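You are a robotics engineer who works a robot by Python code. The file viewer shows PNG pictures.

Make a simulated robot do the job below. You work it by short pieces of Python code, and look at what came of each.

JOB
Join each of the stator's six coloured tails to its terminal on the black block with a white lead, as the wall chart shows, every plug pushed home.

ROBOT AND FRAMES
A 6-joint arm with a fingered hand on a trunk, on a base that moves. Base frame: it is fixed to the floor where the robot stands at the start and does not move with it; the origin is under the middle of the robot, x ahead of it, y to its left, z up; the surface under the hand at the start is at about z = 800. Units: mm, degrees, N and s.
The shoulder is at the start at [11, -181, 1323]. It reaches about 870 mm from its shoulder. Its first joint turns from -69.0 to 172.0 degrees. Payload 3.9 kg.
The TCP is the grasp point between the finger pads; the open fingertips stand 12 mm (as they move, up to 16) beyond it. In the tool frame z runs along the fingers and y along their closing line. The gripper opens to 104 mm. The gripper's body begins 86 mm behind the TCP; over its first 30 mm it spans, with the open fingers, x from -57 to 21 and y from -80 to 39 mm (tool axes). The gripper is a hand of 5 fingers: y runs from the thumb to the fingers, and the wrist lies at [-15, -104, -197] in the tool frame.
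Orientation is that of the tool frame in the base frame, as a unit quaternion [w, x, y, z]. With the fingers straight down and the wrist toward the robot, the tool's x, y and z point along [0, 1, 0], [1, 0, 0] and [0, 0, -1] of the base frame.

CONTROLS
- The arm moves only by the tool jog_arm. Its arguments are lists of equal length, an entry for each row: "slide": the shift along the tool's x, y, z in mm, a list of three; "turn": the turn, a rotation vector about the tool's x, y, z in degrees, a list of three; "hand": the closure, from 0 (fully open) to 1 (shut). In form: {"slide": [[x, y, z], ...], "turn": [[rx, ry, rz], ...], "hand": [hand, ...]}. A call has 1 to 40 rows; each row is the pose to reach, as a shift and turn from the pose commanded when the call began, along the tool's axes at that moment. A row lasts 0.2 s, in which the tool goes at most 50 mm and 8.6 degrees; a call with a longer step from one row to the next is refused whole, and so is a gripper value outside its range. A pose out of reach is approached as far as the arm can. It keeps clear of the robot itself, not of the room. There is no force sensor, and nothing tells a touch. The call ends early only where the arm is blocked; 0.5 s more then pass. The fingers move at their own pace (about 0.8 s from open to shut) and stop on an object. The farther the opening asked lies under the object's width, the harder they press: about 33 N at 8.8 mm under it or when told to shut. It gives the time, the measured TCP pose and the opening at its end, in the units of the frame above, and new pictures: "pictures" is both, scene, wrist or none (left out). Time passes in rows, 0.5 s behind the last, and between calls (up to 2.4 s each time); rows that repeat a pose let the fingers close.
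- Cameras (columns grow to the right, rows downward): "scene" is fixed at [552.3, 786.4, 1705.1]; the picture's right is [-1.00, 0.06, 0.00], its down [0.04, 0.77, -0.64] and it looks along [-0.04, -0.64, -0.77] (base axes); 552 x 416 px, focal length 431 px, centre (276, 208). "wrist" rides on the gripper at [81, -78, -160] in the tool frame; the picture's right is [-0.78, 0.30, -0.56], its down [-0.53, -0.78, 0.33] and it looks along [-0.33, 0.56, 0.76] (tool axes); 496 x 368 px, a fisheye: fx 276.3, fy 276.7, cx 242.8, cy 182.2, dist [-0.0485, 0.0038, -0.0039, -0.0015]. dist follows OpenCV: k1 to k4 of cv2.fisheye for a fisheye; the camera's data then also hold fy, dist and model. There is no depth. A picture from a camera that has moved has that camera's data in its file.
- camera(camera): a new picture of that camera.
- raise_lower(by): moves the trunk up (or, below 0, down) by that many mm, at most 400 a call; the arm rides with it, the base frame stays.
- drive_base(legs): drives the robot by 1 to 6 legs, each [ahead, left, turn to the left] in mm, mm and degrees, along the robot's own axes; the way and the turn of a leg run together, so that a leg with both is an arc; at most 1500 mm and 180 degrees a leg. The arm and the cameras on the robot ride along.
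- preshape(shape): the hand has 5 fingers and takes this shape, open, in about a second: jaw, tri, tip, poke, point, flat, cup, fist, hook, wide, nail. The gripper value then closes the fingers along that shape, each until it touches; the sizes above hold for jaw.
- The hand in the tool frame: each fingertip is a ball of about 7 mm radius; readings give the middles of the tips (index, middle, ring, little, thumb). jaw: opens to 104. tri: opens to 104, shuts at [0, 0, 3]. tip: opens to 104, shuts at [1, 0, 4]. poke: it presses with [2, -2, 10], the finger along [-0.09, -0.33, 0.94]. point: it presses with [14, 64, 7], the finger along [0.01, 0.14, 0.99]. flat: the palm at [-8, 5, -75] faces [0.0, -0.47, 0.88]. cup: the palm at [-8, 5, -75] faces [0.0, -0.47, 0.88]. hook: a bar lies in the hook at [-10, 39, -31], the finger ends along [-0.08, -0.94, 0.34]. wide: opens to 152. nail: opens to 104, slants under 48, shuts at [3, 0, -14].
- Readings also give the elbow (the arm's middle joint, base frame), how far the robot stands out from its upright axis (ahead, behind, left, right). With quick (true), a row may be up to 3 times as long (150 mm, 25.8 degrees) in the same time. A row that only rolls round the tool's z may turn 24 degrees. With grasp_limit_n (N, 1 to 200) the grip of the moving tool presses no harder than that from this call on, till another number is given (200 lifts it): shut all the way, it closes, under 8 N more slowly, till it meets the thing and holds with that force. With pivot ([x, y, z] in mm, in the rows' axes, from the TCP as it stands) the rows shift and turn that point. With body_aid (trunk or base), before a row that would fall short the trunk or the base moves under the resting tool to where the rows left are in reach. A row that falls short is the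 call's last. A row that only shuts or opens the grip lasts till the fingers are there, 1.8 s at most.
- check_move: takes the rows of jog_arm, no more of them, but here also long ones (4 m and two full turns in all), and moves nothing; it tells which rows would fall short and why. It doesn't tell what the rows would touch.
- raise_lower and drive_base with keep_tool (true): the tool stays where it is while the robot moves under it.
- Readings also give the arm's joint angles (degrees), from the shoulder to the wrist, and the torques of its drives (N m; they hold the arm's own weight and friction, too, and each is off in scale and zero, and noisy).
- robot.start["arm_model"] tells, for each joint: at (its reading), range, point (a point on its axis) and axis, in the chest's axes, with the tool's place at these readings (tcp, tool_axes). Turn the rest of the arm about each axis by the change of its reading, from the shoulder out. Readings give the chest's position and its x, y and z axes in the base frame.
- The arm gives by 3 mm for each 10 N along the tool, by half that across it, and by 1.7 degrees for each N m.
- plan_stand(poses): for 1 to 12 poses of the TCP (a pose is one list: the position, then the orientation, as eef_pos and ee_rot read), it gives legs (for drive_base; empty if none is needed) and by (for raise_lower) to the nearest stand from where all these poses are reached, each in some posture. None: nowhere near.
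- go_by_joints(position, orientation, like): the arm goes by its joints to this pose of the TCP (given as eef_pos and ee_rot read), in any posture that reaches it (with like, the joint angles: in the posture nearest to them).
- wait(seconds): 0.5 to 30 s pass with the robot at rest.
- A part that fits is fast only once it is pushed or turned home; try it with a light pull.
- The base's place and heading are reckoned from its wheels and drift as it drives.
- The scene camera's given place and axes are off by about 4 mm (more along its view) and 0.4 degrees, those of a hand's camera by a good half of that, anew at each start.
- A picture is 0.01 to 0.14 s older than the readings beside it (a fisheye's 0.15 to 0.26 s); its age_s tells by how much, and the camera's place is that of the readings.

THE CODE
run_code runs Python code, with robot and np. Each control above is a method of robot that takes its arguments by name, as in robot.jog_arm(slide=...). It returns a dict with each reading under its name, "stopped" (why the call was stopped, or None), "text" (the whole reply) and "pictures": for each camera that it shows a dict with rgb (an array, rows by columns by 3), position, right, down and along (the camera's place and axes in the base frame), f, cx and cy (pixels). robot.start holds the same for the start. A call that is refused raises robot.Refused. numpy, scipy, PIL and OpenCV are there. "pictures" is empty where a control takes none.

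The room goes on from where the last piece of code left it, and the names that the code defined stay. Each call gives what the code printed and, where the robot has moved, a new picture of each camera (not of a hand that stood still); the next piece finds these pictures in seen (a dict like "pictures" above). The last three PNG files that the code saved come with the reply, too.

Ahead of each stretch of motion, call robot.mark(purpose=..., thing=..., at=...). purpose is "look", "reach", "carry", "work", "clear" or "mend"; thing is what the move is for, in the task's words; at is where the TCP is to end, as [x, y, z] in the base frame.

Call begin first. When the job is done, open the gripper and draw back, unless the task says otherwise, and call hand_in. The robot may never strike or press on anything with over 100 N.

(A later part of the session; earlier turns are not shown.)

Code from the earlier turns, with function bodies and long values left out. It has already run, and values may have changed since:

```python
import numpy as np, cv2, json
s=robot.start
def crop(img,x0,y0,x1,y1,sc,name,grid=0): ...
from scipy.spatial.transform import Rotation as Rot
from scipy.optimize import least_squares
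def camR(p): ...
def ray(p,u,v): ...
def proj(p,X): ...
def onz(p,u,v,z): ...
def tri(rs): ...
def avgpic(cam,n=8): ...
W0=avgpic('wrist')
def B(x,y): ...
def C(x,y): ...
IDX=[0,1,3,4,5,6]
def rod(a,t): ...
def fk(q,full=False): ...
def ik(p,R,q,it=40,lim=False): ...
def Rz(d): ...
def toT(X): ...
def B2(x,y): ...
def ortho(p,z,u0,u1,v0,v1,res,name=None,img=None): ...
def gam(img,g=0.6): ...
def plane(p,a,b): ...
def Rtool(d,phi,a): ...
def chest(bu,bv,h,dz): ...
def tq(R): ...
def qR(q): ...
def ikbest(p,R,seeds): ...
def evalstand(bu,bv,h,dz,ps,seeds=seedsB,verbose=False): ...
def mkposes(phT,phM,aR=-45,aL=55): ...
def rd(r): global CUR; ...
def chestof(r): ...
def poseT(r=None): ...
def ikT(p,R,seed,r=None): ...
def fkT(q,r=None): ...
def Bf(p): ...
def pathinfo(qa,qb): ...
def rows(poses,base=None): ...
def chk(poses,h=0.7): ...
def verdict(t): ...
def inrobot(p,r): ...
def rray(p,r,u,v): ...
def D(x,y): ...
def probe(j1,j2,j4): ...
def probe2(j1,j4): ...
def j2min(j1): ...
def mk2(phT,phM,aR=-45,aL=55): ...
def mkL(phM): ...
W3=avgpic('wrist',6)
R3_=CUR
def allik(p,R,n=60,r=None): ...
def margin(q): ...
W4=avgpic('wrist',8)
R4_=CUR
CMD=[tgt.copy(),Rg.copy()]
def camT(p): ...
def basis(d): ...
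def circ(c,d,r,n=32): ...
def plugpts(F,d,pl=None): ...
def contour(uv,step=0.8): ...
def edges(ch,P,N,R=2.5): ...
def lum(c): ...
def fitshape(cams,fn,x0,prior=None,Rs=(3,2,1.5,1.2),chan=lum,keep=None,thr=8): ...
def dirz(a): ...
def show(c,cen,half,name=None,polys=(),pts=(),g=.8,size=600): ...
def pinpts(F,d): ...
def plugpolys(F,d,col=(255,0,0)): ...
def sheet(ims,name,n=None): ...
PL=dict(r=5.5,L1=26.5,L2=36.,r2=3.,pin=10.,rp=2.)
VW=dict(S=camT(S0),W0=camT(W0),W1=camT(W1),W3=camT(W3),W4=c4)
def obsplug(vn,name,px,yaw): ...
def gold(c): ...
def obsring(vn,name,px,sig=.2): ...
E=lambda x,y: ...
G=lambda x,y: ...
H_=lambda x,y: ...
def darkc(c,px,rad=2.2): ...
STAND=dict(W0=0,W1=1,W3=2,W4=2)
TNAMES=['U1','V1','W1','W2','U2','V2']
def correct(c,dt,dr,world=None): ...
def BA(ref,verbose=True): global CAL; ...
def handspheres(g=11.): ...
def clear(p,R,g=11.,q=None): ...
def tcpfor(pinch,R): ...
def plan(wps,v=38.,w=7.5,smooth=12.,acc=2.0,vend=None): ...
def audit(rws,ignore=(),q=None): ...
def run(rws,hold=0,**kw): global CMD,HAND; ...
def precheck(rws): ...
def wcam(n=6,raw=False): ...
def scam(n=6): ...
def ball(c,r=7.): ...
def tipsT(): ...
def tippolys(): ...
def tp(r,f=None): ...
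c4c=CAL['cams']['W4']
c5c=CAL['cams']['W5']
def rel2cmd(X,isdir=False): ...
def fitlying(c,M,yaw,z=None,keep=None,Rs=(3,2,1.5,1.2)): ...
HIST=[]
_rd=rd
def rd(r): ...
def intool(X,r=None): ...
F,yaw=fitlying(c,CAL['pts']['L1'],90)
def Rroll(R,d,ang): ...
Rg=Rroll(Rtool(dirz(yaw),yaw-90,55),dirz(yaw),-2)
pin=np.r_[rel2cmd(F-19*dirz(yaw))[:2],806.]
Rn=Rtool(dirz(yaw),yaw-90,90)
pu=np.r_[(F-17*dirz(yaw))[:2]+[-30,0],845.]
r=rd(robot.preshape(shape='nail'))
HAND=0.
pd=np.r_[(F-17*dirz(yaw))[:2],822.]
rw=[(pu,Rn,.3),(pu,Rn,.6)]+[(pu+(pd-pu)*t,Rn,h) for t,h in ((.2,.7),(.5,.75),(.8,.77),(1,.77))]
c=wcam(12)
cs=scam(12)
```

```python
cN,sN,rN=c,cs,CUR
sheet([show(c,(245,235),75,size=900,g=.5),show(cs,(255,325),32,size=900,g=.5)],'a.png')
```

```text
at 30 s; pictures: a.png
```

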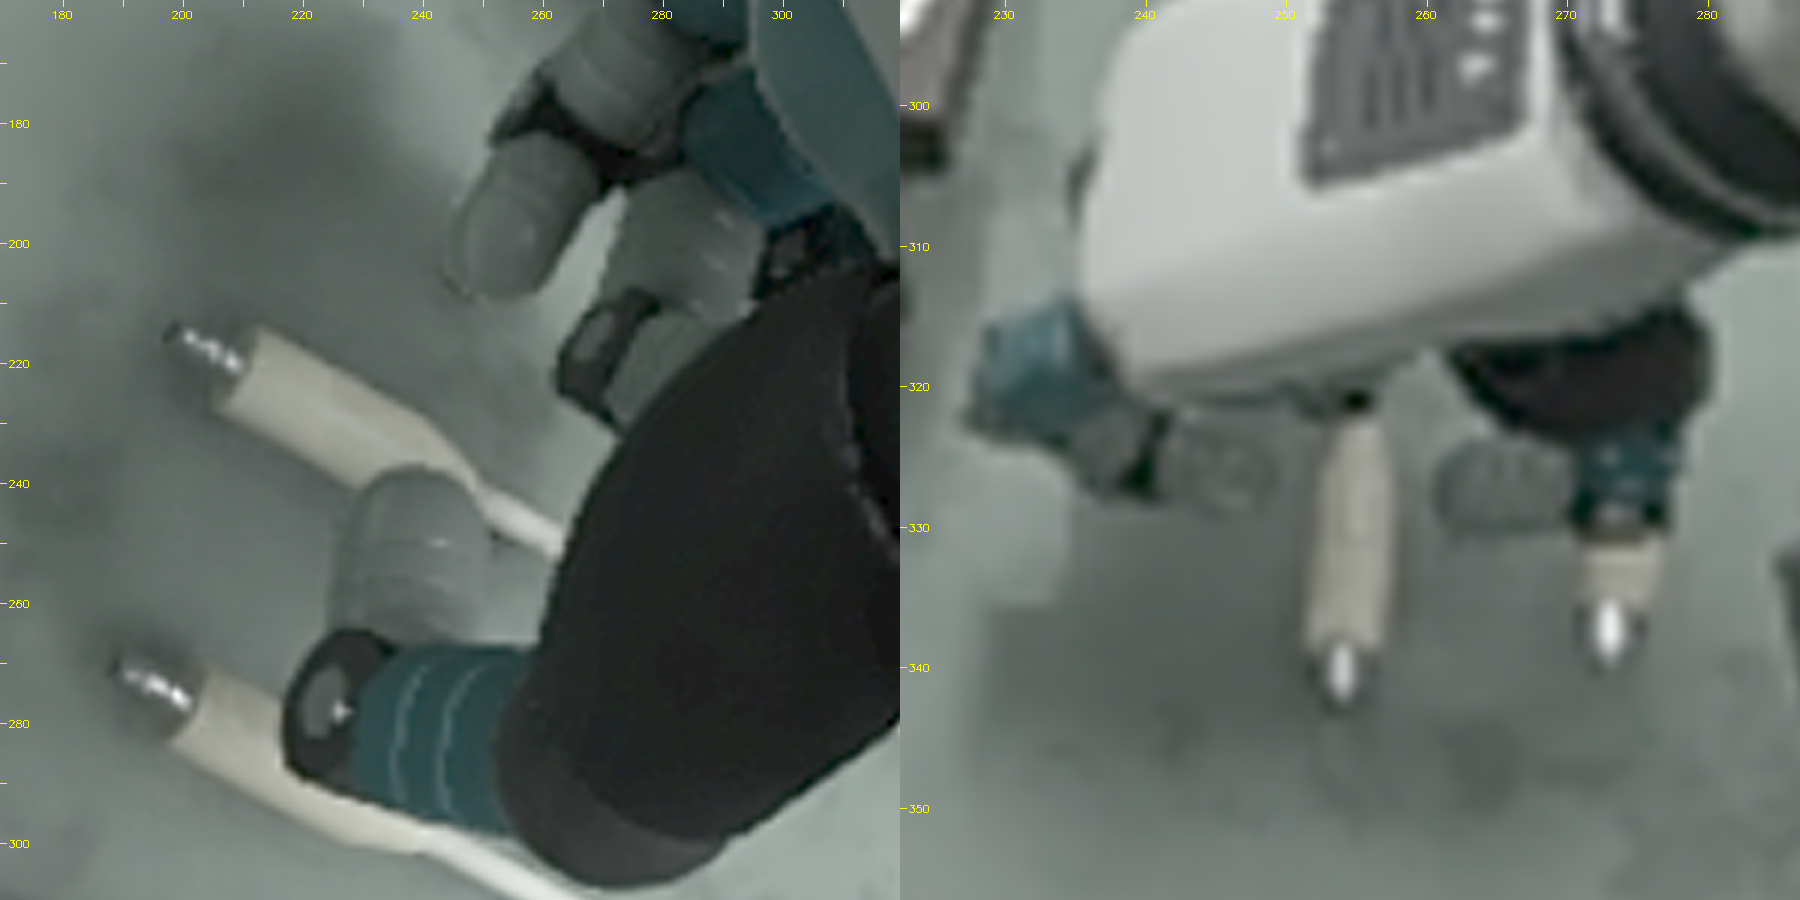

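```python
def onx(c,px,x,r=None):
    p,R=poseT(r);o,d=ray(c,*px);o=R.T@(o-p);d=R.T@d;return o+d*(x-o[0])/d[0]
for n,px,xs,sp in [('thumb IP cap',(224,276),(8,10,12),(273.7,330)),('index DIP cap',(258,177),(7,9,11),(238.5,326.5)),('mid DIP cap',(270,215),(-3,-1),(254.5,321)),('idx nail corner',(243.5,203),(5,7),None),('idx nail corner2',(249,210),(-4,-2),None),('thumb nail corner',(226,247),(5,7),None)]:
    print(n,[onx(cN,px,x) for x in xs], intool(tri([ray(cN,*px),ray(sN,*sp)])[0]) if sp else '')
print('tip-shape thumb IP cap',onx(c5c,(225,262),10,HIST[0] if False else None))
```

```text
thumb IP cap [array([  8. , -42.7, -20.9]), array([ 10. , -43.7, -24.8]), array([ 12. , -44.8, -28.7])] [  9.  -42.6 -21.3]
index DIP cap [array([  7. ,  31. , -18.2]), array([  9. ,  27.9, -22.2]), array([ 11. ,  24.7, -26.1])] [  5.5  33.6 -15. ]
mid DIP cap [array([ -3. ,   2.1, -30.8]), array([ -1. ,   0.1, -33.9])] [ -0.1  -1.  -35.6]
idx nail corner [array([ 5. , 14.4, -6.3]), array([  7. ,  11.8, -10.5])] 
idx nail corner2 [array([-4. , 15.7, -0.3]), array([-2. , 13.4, -4.1])] 
thumb nail corner [array([  5. , -19.7,  -4.1]), array([  7. , -21.4,  -8.3])] 
tip-shape thumb IP cap [10.  -2.5 66.9]
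at 30 s; pictures: none, as the robot has not moved
```

```python
def handspheres(g=11.):
    y=g/2+7;L=[]
    def cap(a,b,ra,rb,n=4):
        for t in np.linspace(0,1,n): L.append(np.r_[np.array(a)*(1-t)+np.array(b)*t,ra*(1-t)+rb*t])
    pip=(5,36+.45*y,-36)
    cap((2,y,-13),(2,y+15,-16),7.5,7.5,3);cap((2,y+15,-16),pip,7.5,9.5);cap(pip,(10,28,-84),9.5,11,5)
    cap((2,-y,-14.5),(2,-y-23.5,-20),7.5,8.5,4);cap((2,-y-23.5,-20),(4,-y*.6-33,-48),8.5,11);cap((4,-y*.6-33,-48),(5,-45,-88),12,17)
    for m,p,d,t in (((-8,29,-85),(-9,26,-34),(-9,0,-31),(-9,-4,-48)),((-28,28,-88),(-26,22,-40),(-25,-3,-39),(-25,-7,-56)),((-46,22,-95),(-42,17,-50),(-38,-4,-47),(-36,-8,-61))):
        cap(m,p,11,9.5,5);cap(p,d,9.5,8.5,3);cap(d,t,8.5,7,3)
    for x in (4,-10,-26,-41): cap((x,20,-98),(x*.8-2,-50,-125),17,22,5)
    cap((-15,-62,-140),(-15,-125,-225),42,48,4);cap((25,-80,-160),(86,-86,-171),8,8,4);cap((85,-85,-170),(85,-85,-170),22,22,1)
    return np.array(L)
PP=np.array([1.8,-0.7,-13.8])
F,yaw=fitlying(cN,CAL['pts']['L1'],90)
def Rgrasp(yaw,a=78,roll=2): return Rroll(Rtool(dirz(yaw),yaw-90,a),dirz(yaw),-roll)
Rg=Rgrasp(yaw-22)
pin=np.r_[rel2cmd(F-17*dirz(yaw))[:2],807.]
rw=plan([(tcpfor(pin+[0,0,20],Rg),Rg,.77)],v=10,w=7)+[(tcpfor(pin+[0,0,z],Rg),Rg,.77) for z in (13,7,3,0.5,0)]
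audit(rw);run(rw,hold=1)
print(CUR['fingertips'],tipsT())
c=wcam();cs=scam()
sheet([show(c,(240,235),55,polys=plugpolys(F,dirz(yaw))+tippolys(),size=750,g=.6),show(cs,proj(cs,pin),28,polys=plugpolys(F,dirz(yaw))+tippolys(),size=750,g=.6)],'a.png')
```

```text
lying [492.2 485.1  94.8] 0.28 [79]
11 rows; joint margins [ 71.3  28.8  40.7 145.   48.9  71.8] end q [  6.5  22.2  65.7 -19.  -61.7 100.2] | near: {'table': (-0.6, 'row10', 's0'), 'block': (9.8, 'row4', 's6')}
t 32.8 T [494.2 485.4 793.5] gap 24.1 q [  6.5  22.1  66.4 -19.  -62.4  99.9] stop None
   meas-cmd [-0.9  0.7  0.3] rot [-0.2  0.1 -0. ] tips [1.2, 18.6, -12.9] [3.0, -19.8, -13.9] tau [ 7.7  8.1  5.7 -1.  -0.1 -0.1]
[[1.2, 18.6, -12.9], [-8.8, -4.1, -47.8], [-24.6, -7.1, -55.1], [-35.4, -7.8, -61.0], [3.0, -19.8, -13.9]] (array([511.1, 478.6, 807. ]), array([474.9, 491.5, 807.1]))
at 33 s; pictures: scene, wrist, a.png
```

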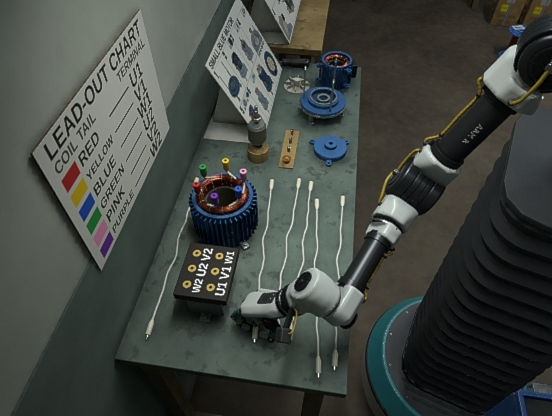

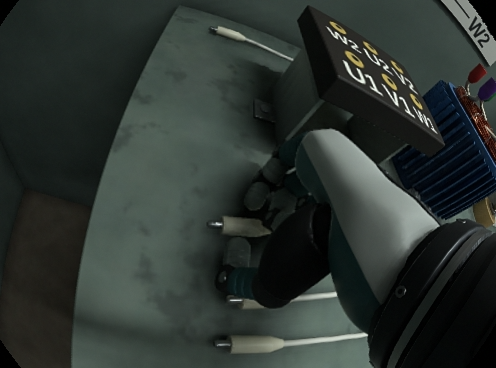

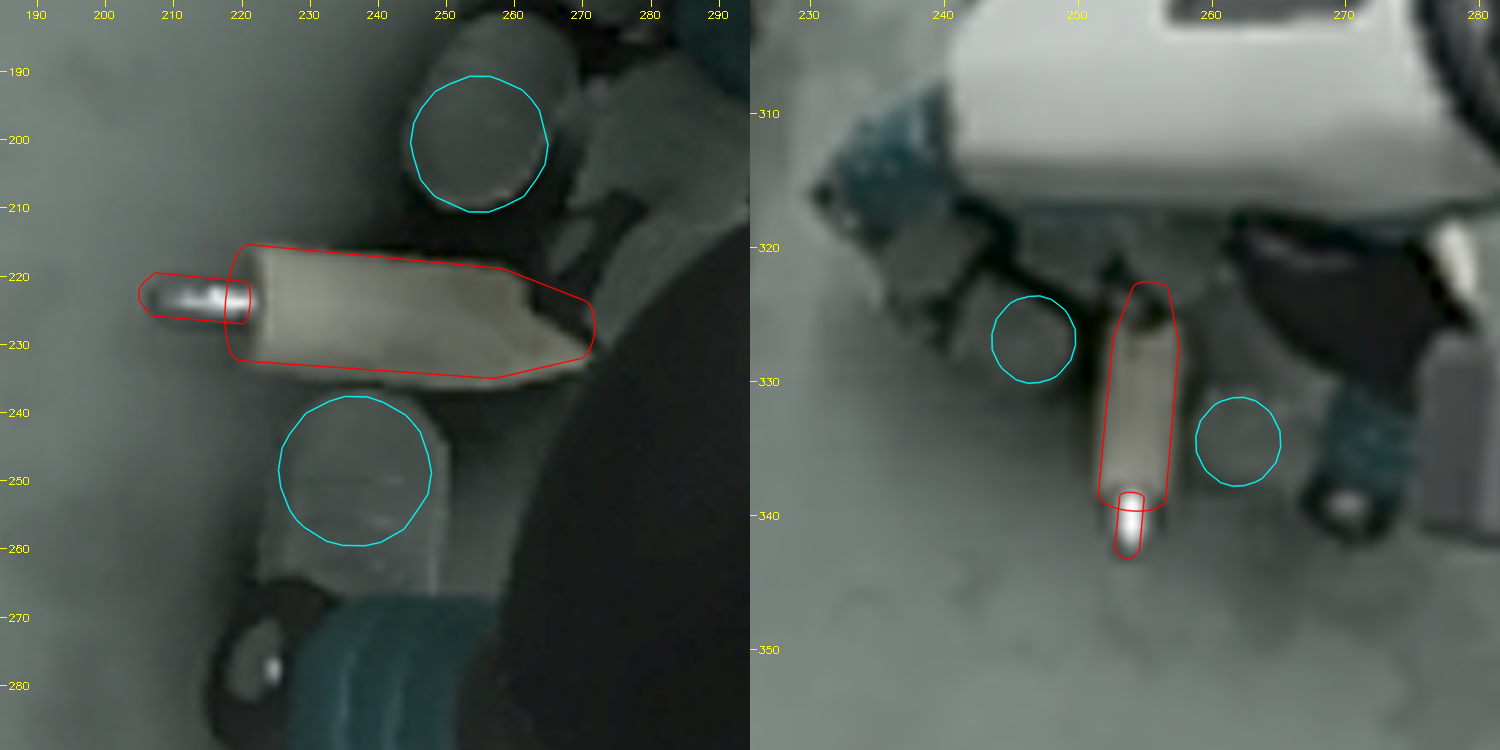

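```python
p1=CMD[0]+[0,0,-1.5]
run([(p1,CMD[1],.77),(p1,CMD[1],.77),(p1,CMD[1],1.0)],hold=1,grasp_limit_n=5)
print(CUR['fingertips'],tipsT())
c=wcam();cs=scam()
sheet([show(c,(240,235),55,polys=plugpolys(F,dirz(yaw))+tippolys(),size=750,g=.6),show(cs,proj(cs,pin),28,polys=plugpolys(F,dirz(yaw))+tippolys(),size=750,g=.6)],'a.png')
```

```text
t 34.8 T [494.  484.7 793.3] gap 7.9 q [  6.5  22.   66.1 -19.3 -62.1 100. ] stop None
   meas-cmd [-1.1  0.1  1.6] rot [-0.  -0.   0.1] tips [3.8, 10.2, -14.1] [3.0, -12.9, -15.9] tau [ 7.7  8.5  5.4 -0.9 -0.2 -0.1]
[[3.8, 10.2, -14.1], [-9.6, -4.9, -53.2], [-24.7, -7.4, -60.9], [-36.0, -8.2, -67.0], [3.0, -12.9, -15.9]] (array([503.4, 482.6, 808.2]), array([481. , 488.3, 809. ]))
at 35 s; pictures: scene, wrist, a.png
```

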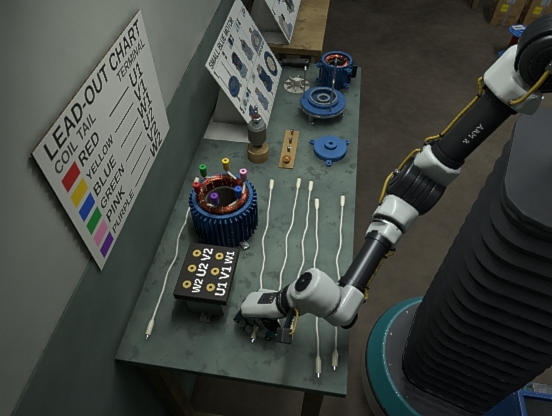

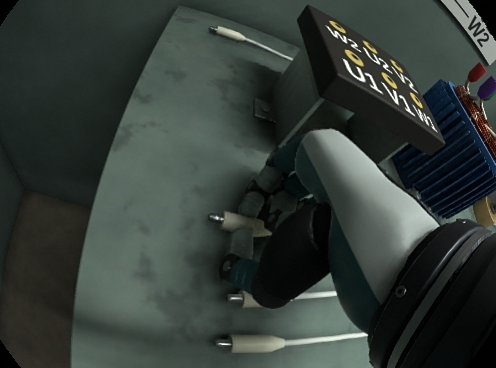

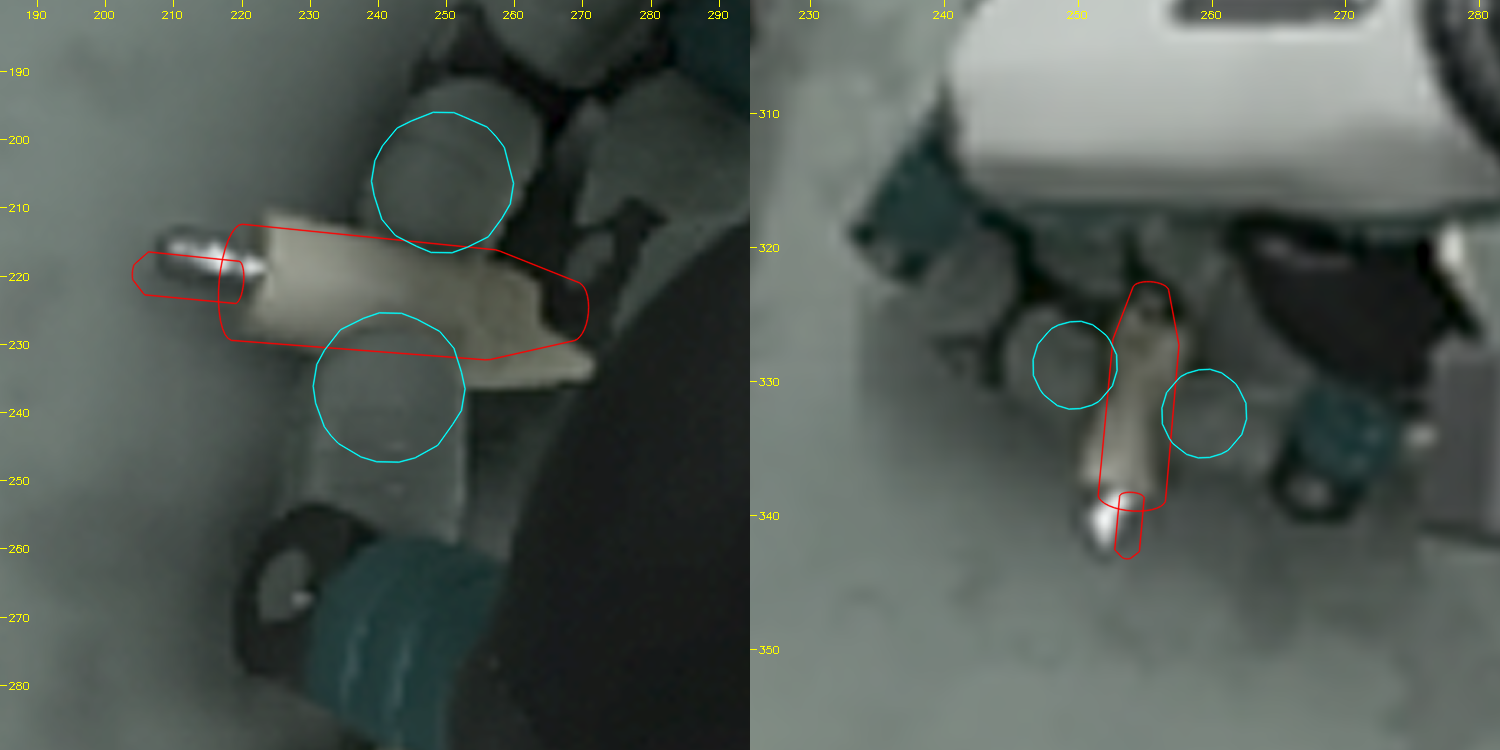

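```python
robot.mark(purpose='carry',thing="first white lead's plug to terminal V2",at=Bf(CAL['pts']['V2']+[0,0,22]))
run([(CMD[0]+[0,0,z],CMD[1],1.) for z in (4,10,18,26,34,40)])
print(CUR['fingertips'],tipsT())
c=wcam();cs=scam()
F2=F+[0,0,38]
sheet([show(c,(240,230),45,polys=plugpolys(F2,dirz(yaw))+tippolys(),size=750,g=.6),show(cs,proj(cs,F2),35,polys=plugpolys(F2,dirz(yaw))+tippolys(),size=750,g=.6)],'a.png')
```

```text
t 36.4 T [493.8 485.1 831.4] gap 6.7 q [  4.5  24.2  75.7 -16.  -69.4  97.6] stop None
   meas-cmd [-1.3  0.4 -0.3] rot [-0.2 -0.   0. ] tips [2.6, 10.2, -13.0] [3.1, -13.6, -14.8] tau [ 8.9  9.9  7.3 -1.3 -0.1 -0.1]
[[2.6, 10.2, -13.0], [-8.1, -2.8, -54.4], [-25.5, -6.0, -60.2], [-35.7, -7.2, -67.3], [3.1, -13.6, -14.8]] (array([503. , 482.1, 845. ]), array([480.3, 489.3, 846. ]))
at 37 s; pictures: scene, wrist, a.png
```

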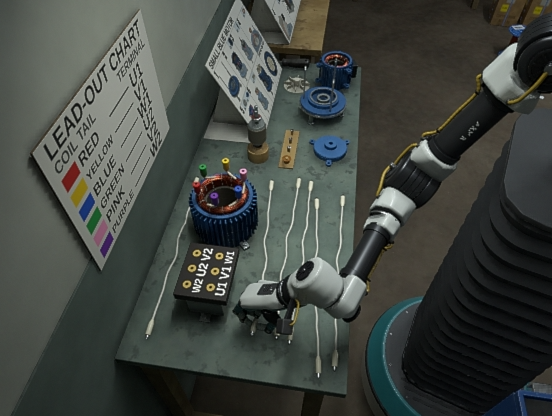

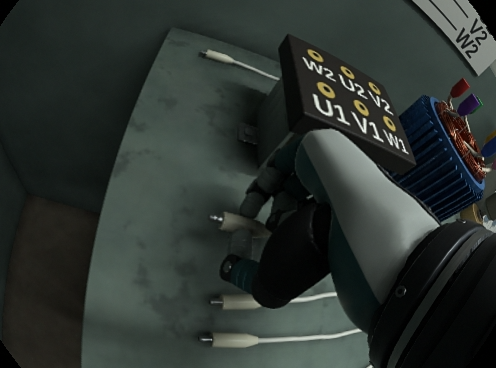

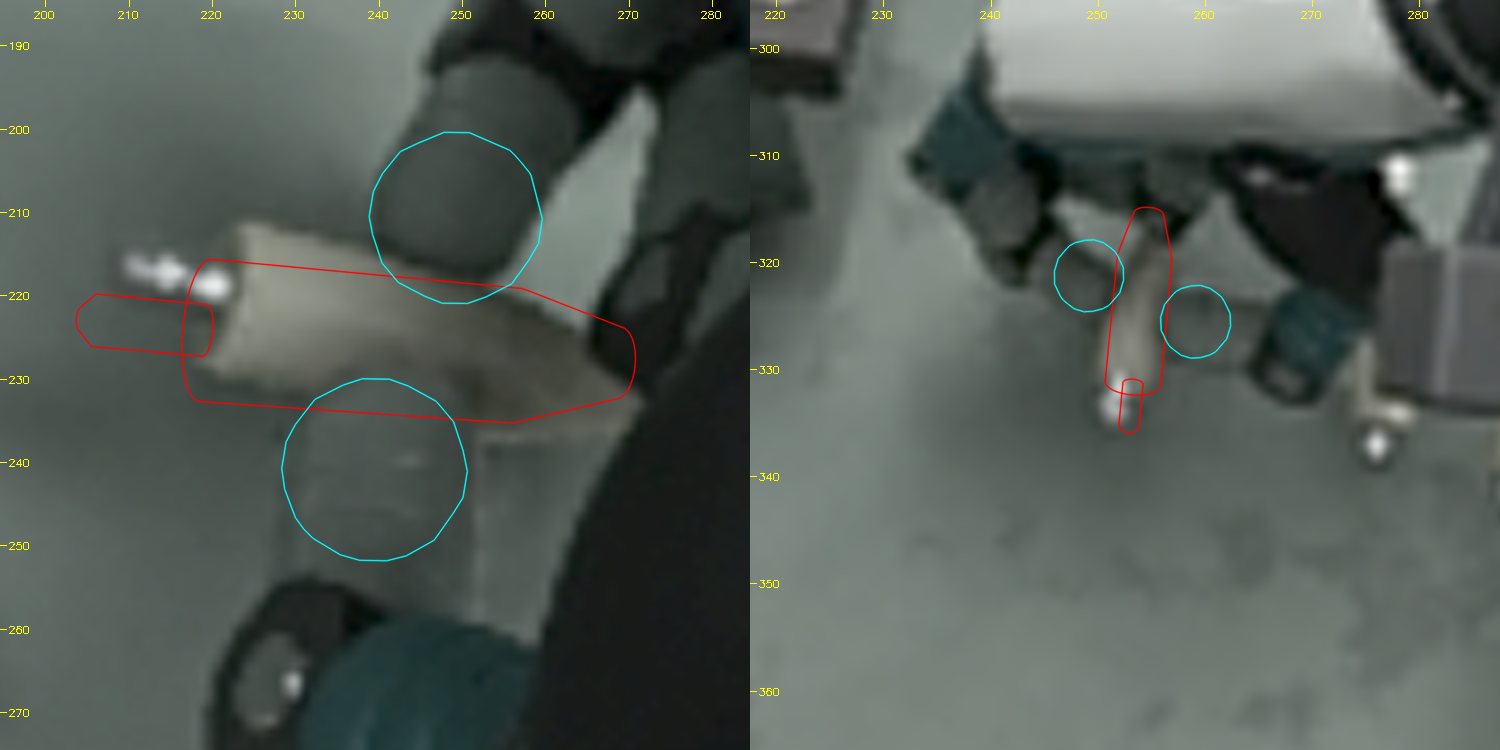

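```python
run([(CMD[0]+[-z*.3,0,z],CMD[1],1.) for z in (3,8,15,22,28,30)],grasp_limit_n=15)
print(CUR['fingertips'],tipsT())
c=wcam(10);cs=scam(10)
def camtool(c,r=None):
    p,R=poseT(r);o=dict(c);o['position']=R.T@(c['position']-p);o['right'],o['down'],o['along']=(R.T@camR(c)).T;return o
def dvec(a,b):
    a=np.radians(a);b=np.radians(b);return np.array([np.sin(a)*np.cos(b),np.sin(b),np.cos(a)*np.cos(b)])
ct=camtool(c);st=camtool(cs)
Ft=np.array([19,3,-8.]);dt=dvec(78,12)
sheet([show(ct,(240,228),40,polys=plugpolys(Ft,dt),size=750,g=.6),show(st,proj(st,Ft-15*dt),22,polys=plugpolys(Ft,dt),size=750,g=.6)],'a.png')
```

```text
t 38.1 T [485.8 485.6 860.1] gap 5.5 q [  2.8  25.5  83.4 -14.2 -75.6  96.3] stop None
   meas-cmd [-0.3  0.9 -1.6] rot [-0.2 -0.   0. ] tips [3.4, 9.4, -12.6] [3.5, -12.5, -14.7] tau [ 8.5  9.8  7.2 -1.3 -0.1 -0.1]
[[3.4, 9.4, -12.6], [-8.3, -1.2, -58.2], [-24.8, -4.1, -65.4], [-36.3, -6.0, -69.9], [3.5, -12.5, -14.7]] (array([494.6, 483.7, 873.5]), array([473.5, 489.8, 874.7]))
at 38 s; pictures: scene, wrist, a.png
```

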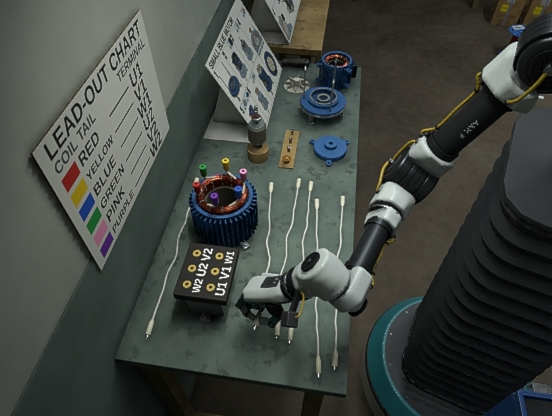

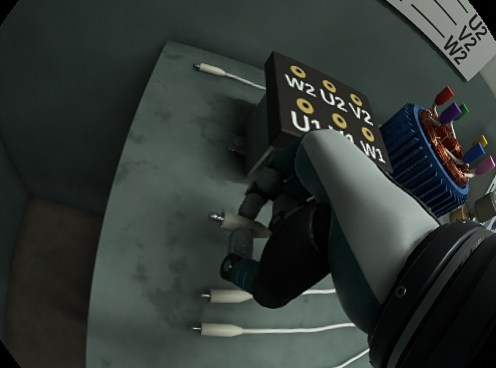

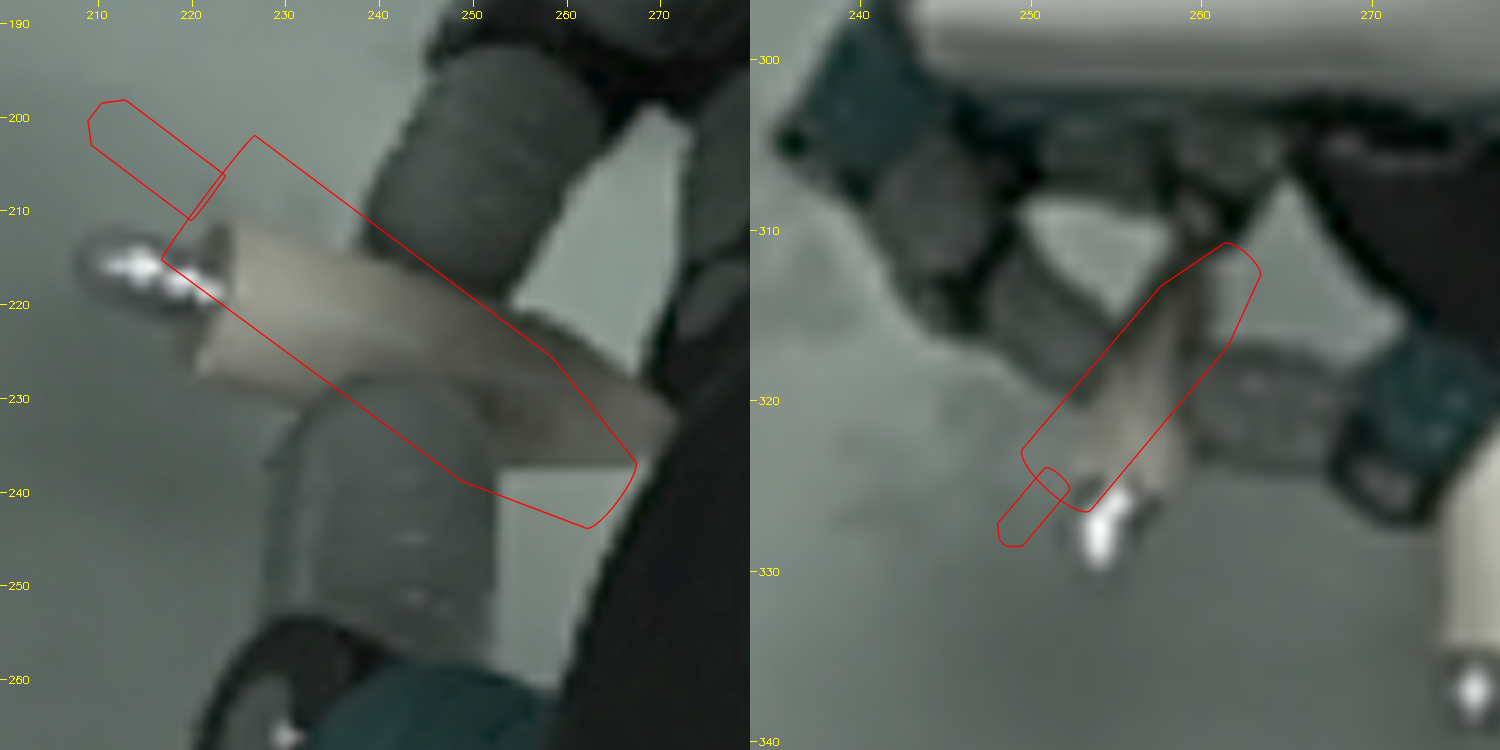

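```python
def warm(c): a=c['rgb'].astype(float);return 600*(2*a[...,0]-a[...,1]-a[...,2])/(a.sum(2)+60)
def fitpicks(picks,x0,pinch=(3,-1.3,-11.5),sp=(1.2,1.5),prior=None,verbose=True):
    """picks: (cam in tool frame, kind, px, sigma); kinds: tip, face, rear, side (body silhouette), pinside"""
    def res(x):
        F=x[:3];d=dvec(x[3],x[4]);o=[]
        for c,k,px,sg in picks:
            if k in('side','pinside','axis'):
                oo,rr=ray(c,*px);n=np.cross(rr,d);n/=np.linalg.norm(n);dist=(F-oo)@n;mmpx=np.linalg.norm(F-oo)/c['f']
                o.append([((dist if k=='axis' else abs(dist)-(PL['r'] if k=='side' else PL['rp'])))/mmpx/sg])
            else: o.append((proj(c,F+d*dict(tip=PL['pin'],face=0,rear=-PL['L2'])[k])-px)/sg)
        e=np.array(pinch)-F;e=e-d*(e@d);o.append([e[1]/sp[0],np.cross(d,[0,1,0])@e/sp[1]])
        if prior is not None: o.append((x-prior[0])/prior[1])
        return np.concatenate(o)
    so=least_squares(res,np.array(x0,float),loss='soft_l1',f_scale=2);x=so.x;d=dvec(x[3],x[4])
    if verbose: print('held',x,'+-',np.sqrt(np.diag(np.linalg.pinv(so.jac.T@so.jac))),'tip',x[:3]+10*d,'grip from face',round((x[:3]-pinch)@d,1),'res',so.fun)
    return x
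HX=fitpicks([(ct,'tip',(207.7,215),.5),(ct,'face',(222,219.6),.6),(ct,'rear',(272,234.5),1.5),(ct,'side',(230,213.2),.4),(ct,'side',(230,230.6),.4),(ct,'side',(254,237.3),.4),(ct,'side',(256,221),.4),(st,'tip',(253.8,330.3),.5),(st,'face',(255.3,325.2),.5),(st,'axis',(258.6,312),.5)],[19,-5,-8,78,-12])
def heldpolys(x): return plugpolys(x[:3],dvec(x[3],x[4]))
wv=dict(ct,rgb=np.repeat(np.clip(warm(ct)*3+100,0,255)[...,None],3,2).astype(np.uint8))
sheet([show(ct,(240,228),40,polys=heldpolys(HX),size=600,g=.6),show(wv,(240,228),40,polys=heldpolys(HX),size=600,g=1),show(st,proj(st,Ft-15*dt),22,polys=heldpolys(HX),size=600,g=.6)],'a.png')
```

```text
held [15.9 -3.7 -7.8 76.  -9.1] +- [0.6 0.6 1.3 3.9 1.7] tip [25.5 -5.3 -5.4] grip from face 13.6 res [-0.5  0.3 -0.  -0.1 -0.4 -0.5  0.   0.   0.  -0.1 -0.4 -1.8 -0.4 -0.6 -1.3  0.2 -0.3]
at 38 s; pictures: a.png
```

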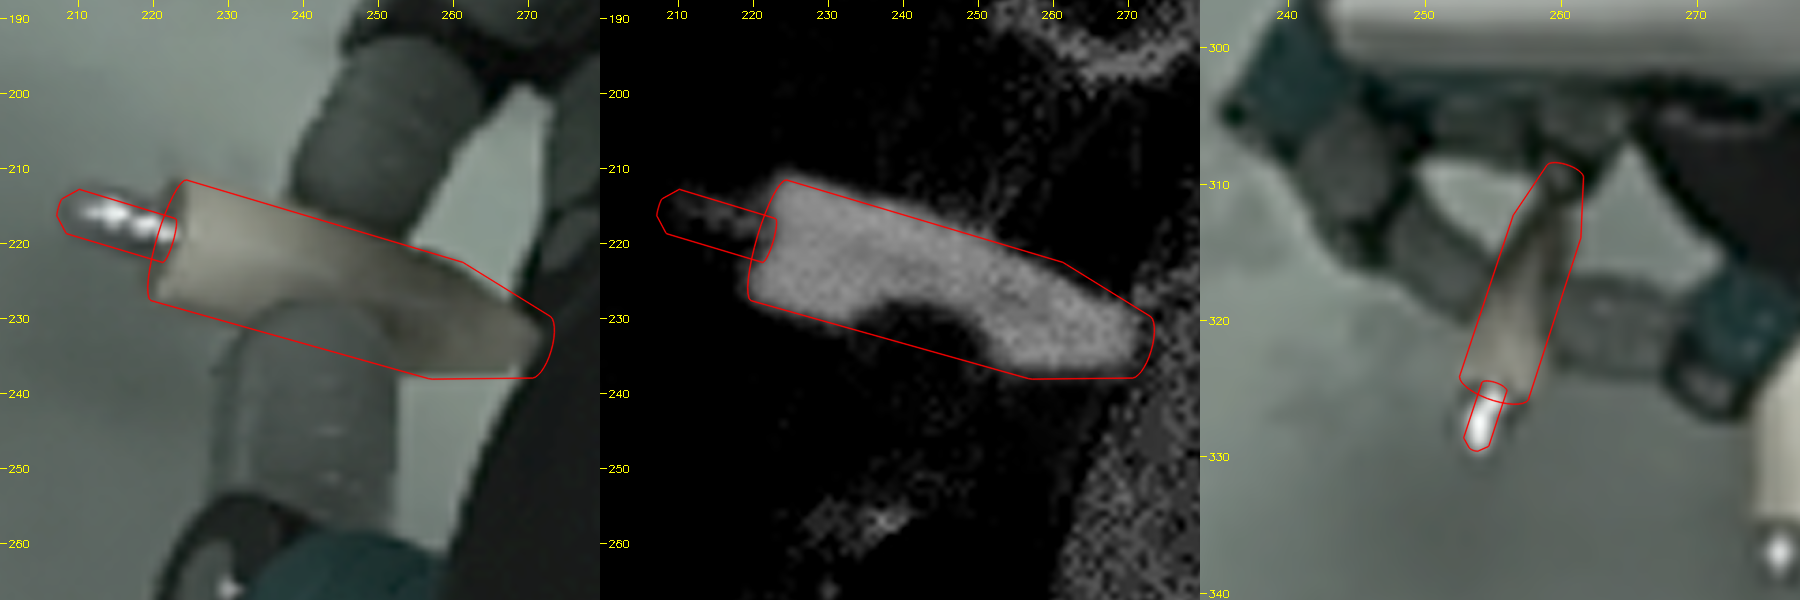

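```python
def Rins(x,phi,dw=(0,0,-1.)):
    dt=dvec(x[3],x[4]);yt=np.array([0,1.,0]);yt=yt-dt*(dt@yt);yt/=np.linalg.norm(yt)
    d=np.array(dw,float);d/=np.linalg.norm(d);y=dirz(phi);y=y-d*(d@y);y/=np.linalg.norm(y)
    return np.stack([d,y,np.cross(d,y)],1)@np.stack([dt,yt,np.cross(dt,yt)],1).T
def tipof(x): return x[:3]+PL['pin']*dvec(x[3],x[4])
def over(name,x,R,h): return CAL['pts'][name]+[0,0,h]-R@tipof(x)
for phi in (20,35,50,65):
    R=Rins(HX,phi)
    for h in (50,-10):
        p=over('V2',HX,R,h);q,e=ikT(p,R,np.array([-16,45,0,90,-15,-37,10.]));cl=clear(p,R,9,q)
        print(phi,h,q[IDX],round(e),{k:(round(v[0],1),v[1]) for k,v in cl.items() if v[0]<25},'cam',p+R@[81,-78,-160])
```

```text
20 50 [ 26.3  31.1  32.4 -60.9 -73.5  39.5] 0 {} cam [521.7 490.  920.1]
20 -10 [ 34.9  28.5   8.3 -71.4 -65.9  56.2] 13 {'block': (2.0, 15)} cam [521.7 490.  860.1]
35 50 [ 10.   34.7  53.  -56.3 -66.1  35.7] 0 {} cam [492.2 454.3 920.1]
35 -10 [ 16.7  30.8  33.6 -68.  -60.   49.5] 0 {'block': (2.0, 15)} cam [492.2 454.3 860.1]
50 50 [ -3.2  40.2  64.4 -54.7 -56.   39.2] 0 {} cam [473.  412.2 920.1]
50 -10 [  2.9  35.1  47.9 -68.6 -50.2  51.7] 0 {'block': (2.0, 15)} cam [473.  412.2 860.1]
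65 50 [-15.3  47.7  69.1 -58.9 -44.7  51.6] 0 {} cam [465.3 366.5 920.1]
65 -10 [ -7.6  41.1  53.6 -77.  -39.5  64.6] 0 {'block': (2.4, 15)} cam [465.3 366.5 860.1]
at 38 s; pictures: none, as the robot has not moved
```

```python
def slerp(Ra,Rb,t): return Ra@Rot.from_rotvec(t*Rot.from_matrix(Ra.T@Rb).as_rotvec()).as_matrix()
Ri=Rins(HX,55);ph=over('V2',HX,Ri,55)
Rm=slerp(CMD[1],Ri,.45)
rw=plan([(tcpfor([505,465,955],Rm),Rm,1.),(ph,Ri,1.)],v=30,w=6,smooth=20);audit(rw)
print(np.array([p+R@tipof(HX) for p,R,h in rw])[::3])
if precheck(rw):
    run(rw,hold=1)
    VW['W6']=wcam(10,raw=True);STAND['W6']=2;c=correct(VW['W6'],CAL['mt'][:3],CAL['mt'][3:]);cs=scam(10);ct=camtool(c);st=camtool(cs)
    def ringpolys(names=TNAMES): return [(circ(CAL['pts'][k],np.array([0,0,1.]),9 if k in TNAMES else 7.5),(0,255,0)) for k in names]
    def heldW(x=None):
        x=HX if x is None else x;p,R=poseT();return plugpolys(p+R@x[:3],R@dvec(x[3],x[4]))
    sheet([show(c,(200,215),90,polys=heldW()+ringpolys(),size=800,g=.6),show(cs,proj(cs,CAL['pts']['V2']+[0,0,30]),70,polys=heldW()+ringpolys(),size=800,g=.6)],'a.png')
```

```text
20 rows; joint margins [ 58.2  29.   42.8 110.   33.4  77.3] end q [ -7.8  43.   67.8 -54.  -52.8  41.3] | near: {'block': (21.4, 'row0', 's6')}
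[[488.3 508.3 874.9]
 [493.  500.7 897.7]
 [498.5 490.5 921.2]
 [516.4 470.8 937.6]
 [557.  435.3 941.4]
 [599.1 398.2 946.3]
 [638.9 363.3 952.2]]
check: every row is in reach
t 42.6 T [653.1 354.2 975.9] gap 5.3 q [ -7.9  43.   68.6 -53.7 -53.1  40.6] stop None
   meas-cmd [ 0.3 -0.6 -0.8] rot [0.1 0.2 0.1] tips [4.3, 9.3, -13.3] [3.5, -12.5, -14.7] tau [ 6.6 14.3  5.1 -0.7 -0.6  0. ]
at 43 s; pictures: scene, wrist, a.png
```

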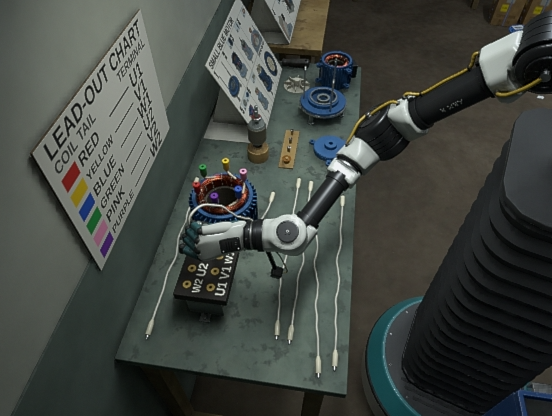

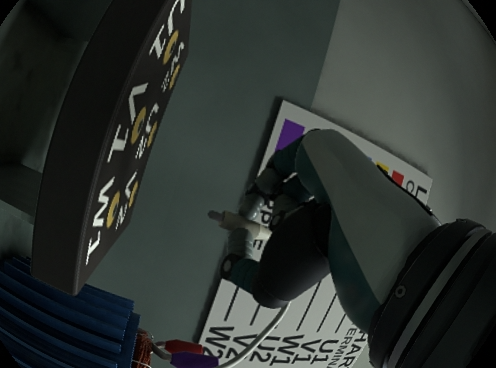

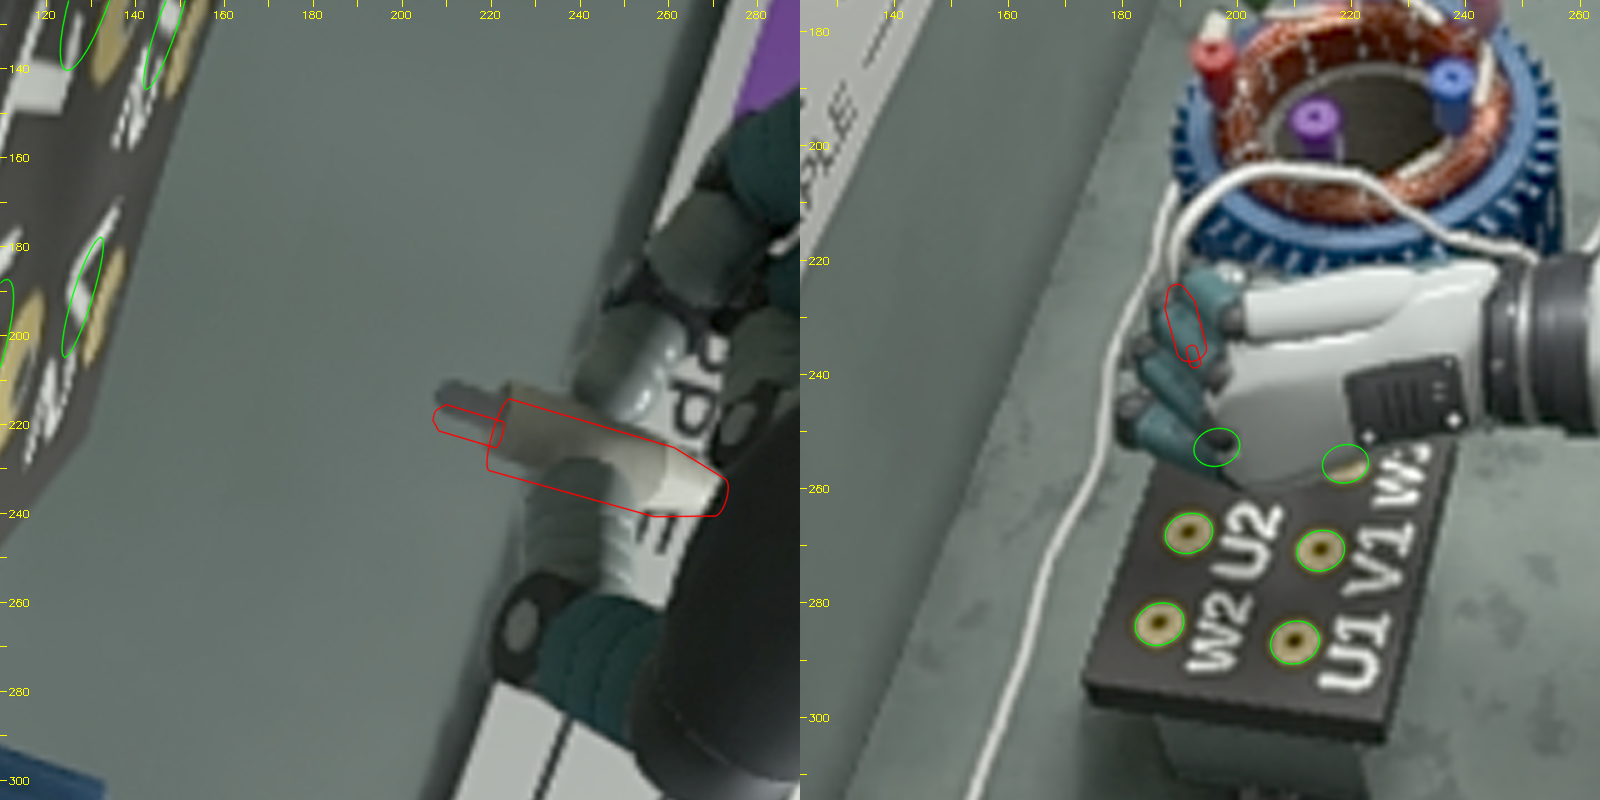

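```python
with np.printoptions(precision=4):
  for n,cc,r_ in [('W0',camT(W0),s),('W3',camT(W3),R3_),('W4',camT(W4),R4_),('W6',VW['W6'],CUR)]:
    t_=camtool(cc,r_);print(n,t_['position'],t_['right'],t_['down'],t_['along'])
  for _ in range(3):
    p_=robot.camera(camera='wrist')['pictures']['wrist'];print(p_['position'],p_['along'])
c6=VW['W6']
sheet([show(c6,(115,210),30,size=600,g=.6),show(c6,(145,125),30,size=600,g=.6),show(c6,(172,58),30,size=600,g=.6),show(c6,(70,285),30,size=600,g=.5),show(c6,(175,345),30,size=600,g=.6),show(c6,(235,222),35,size=600,g=.6)],'a.png',3)
```

```text
W0 [  82.25   -76.8   -158.968] [-0.7755  0.2977 -0.5568] [-0.5354 -0.7775  0.33  ] [-0.3346  0.554   0.7623]
W3 [  81.1739  -76.7048 -159.8039] [-0.7764  0.2957 -0.5566] [-0.5352 -0.7757  0.3345] [-0.3329  0.5576  0.7605]
W4 [  80.0939  -77.1768 -158.2703] [-0.7761  0.2978 -0.5559] [-0.5344 -0.7785  0.3291] [-0.3348  0.5525  0.7633]
W6 [  81.2064  -75.5588 -160.8786] [-0.7766  0.2963 -0.556 ] [-0.5351 -0.7761  0.3338] [-0.3326  0.5567  0.7612]
[540.9 295.3 925.2] [ 0.9468 -0.2331  0.2218]
[540.9 295.3 925.2] [ 0.9468 -0.2331  0.2218]
[540.9 295.3 925.2] [ 0.9468 -0.2331  0.2218]
at 43 s; pictures: a.png
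```

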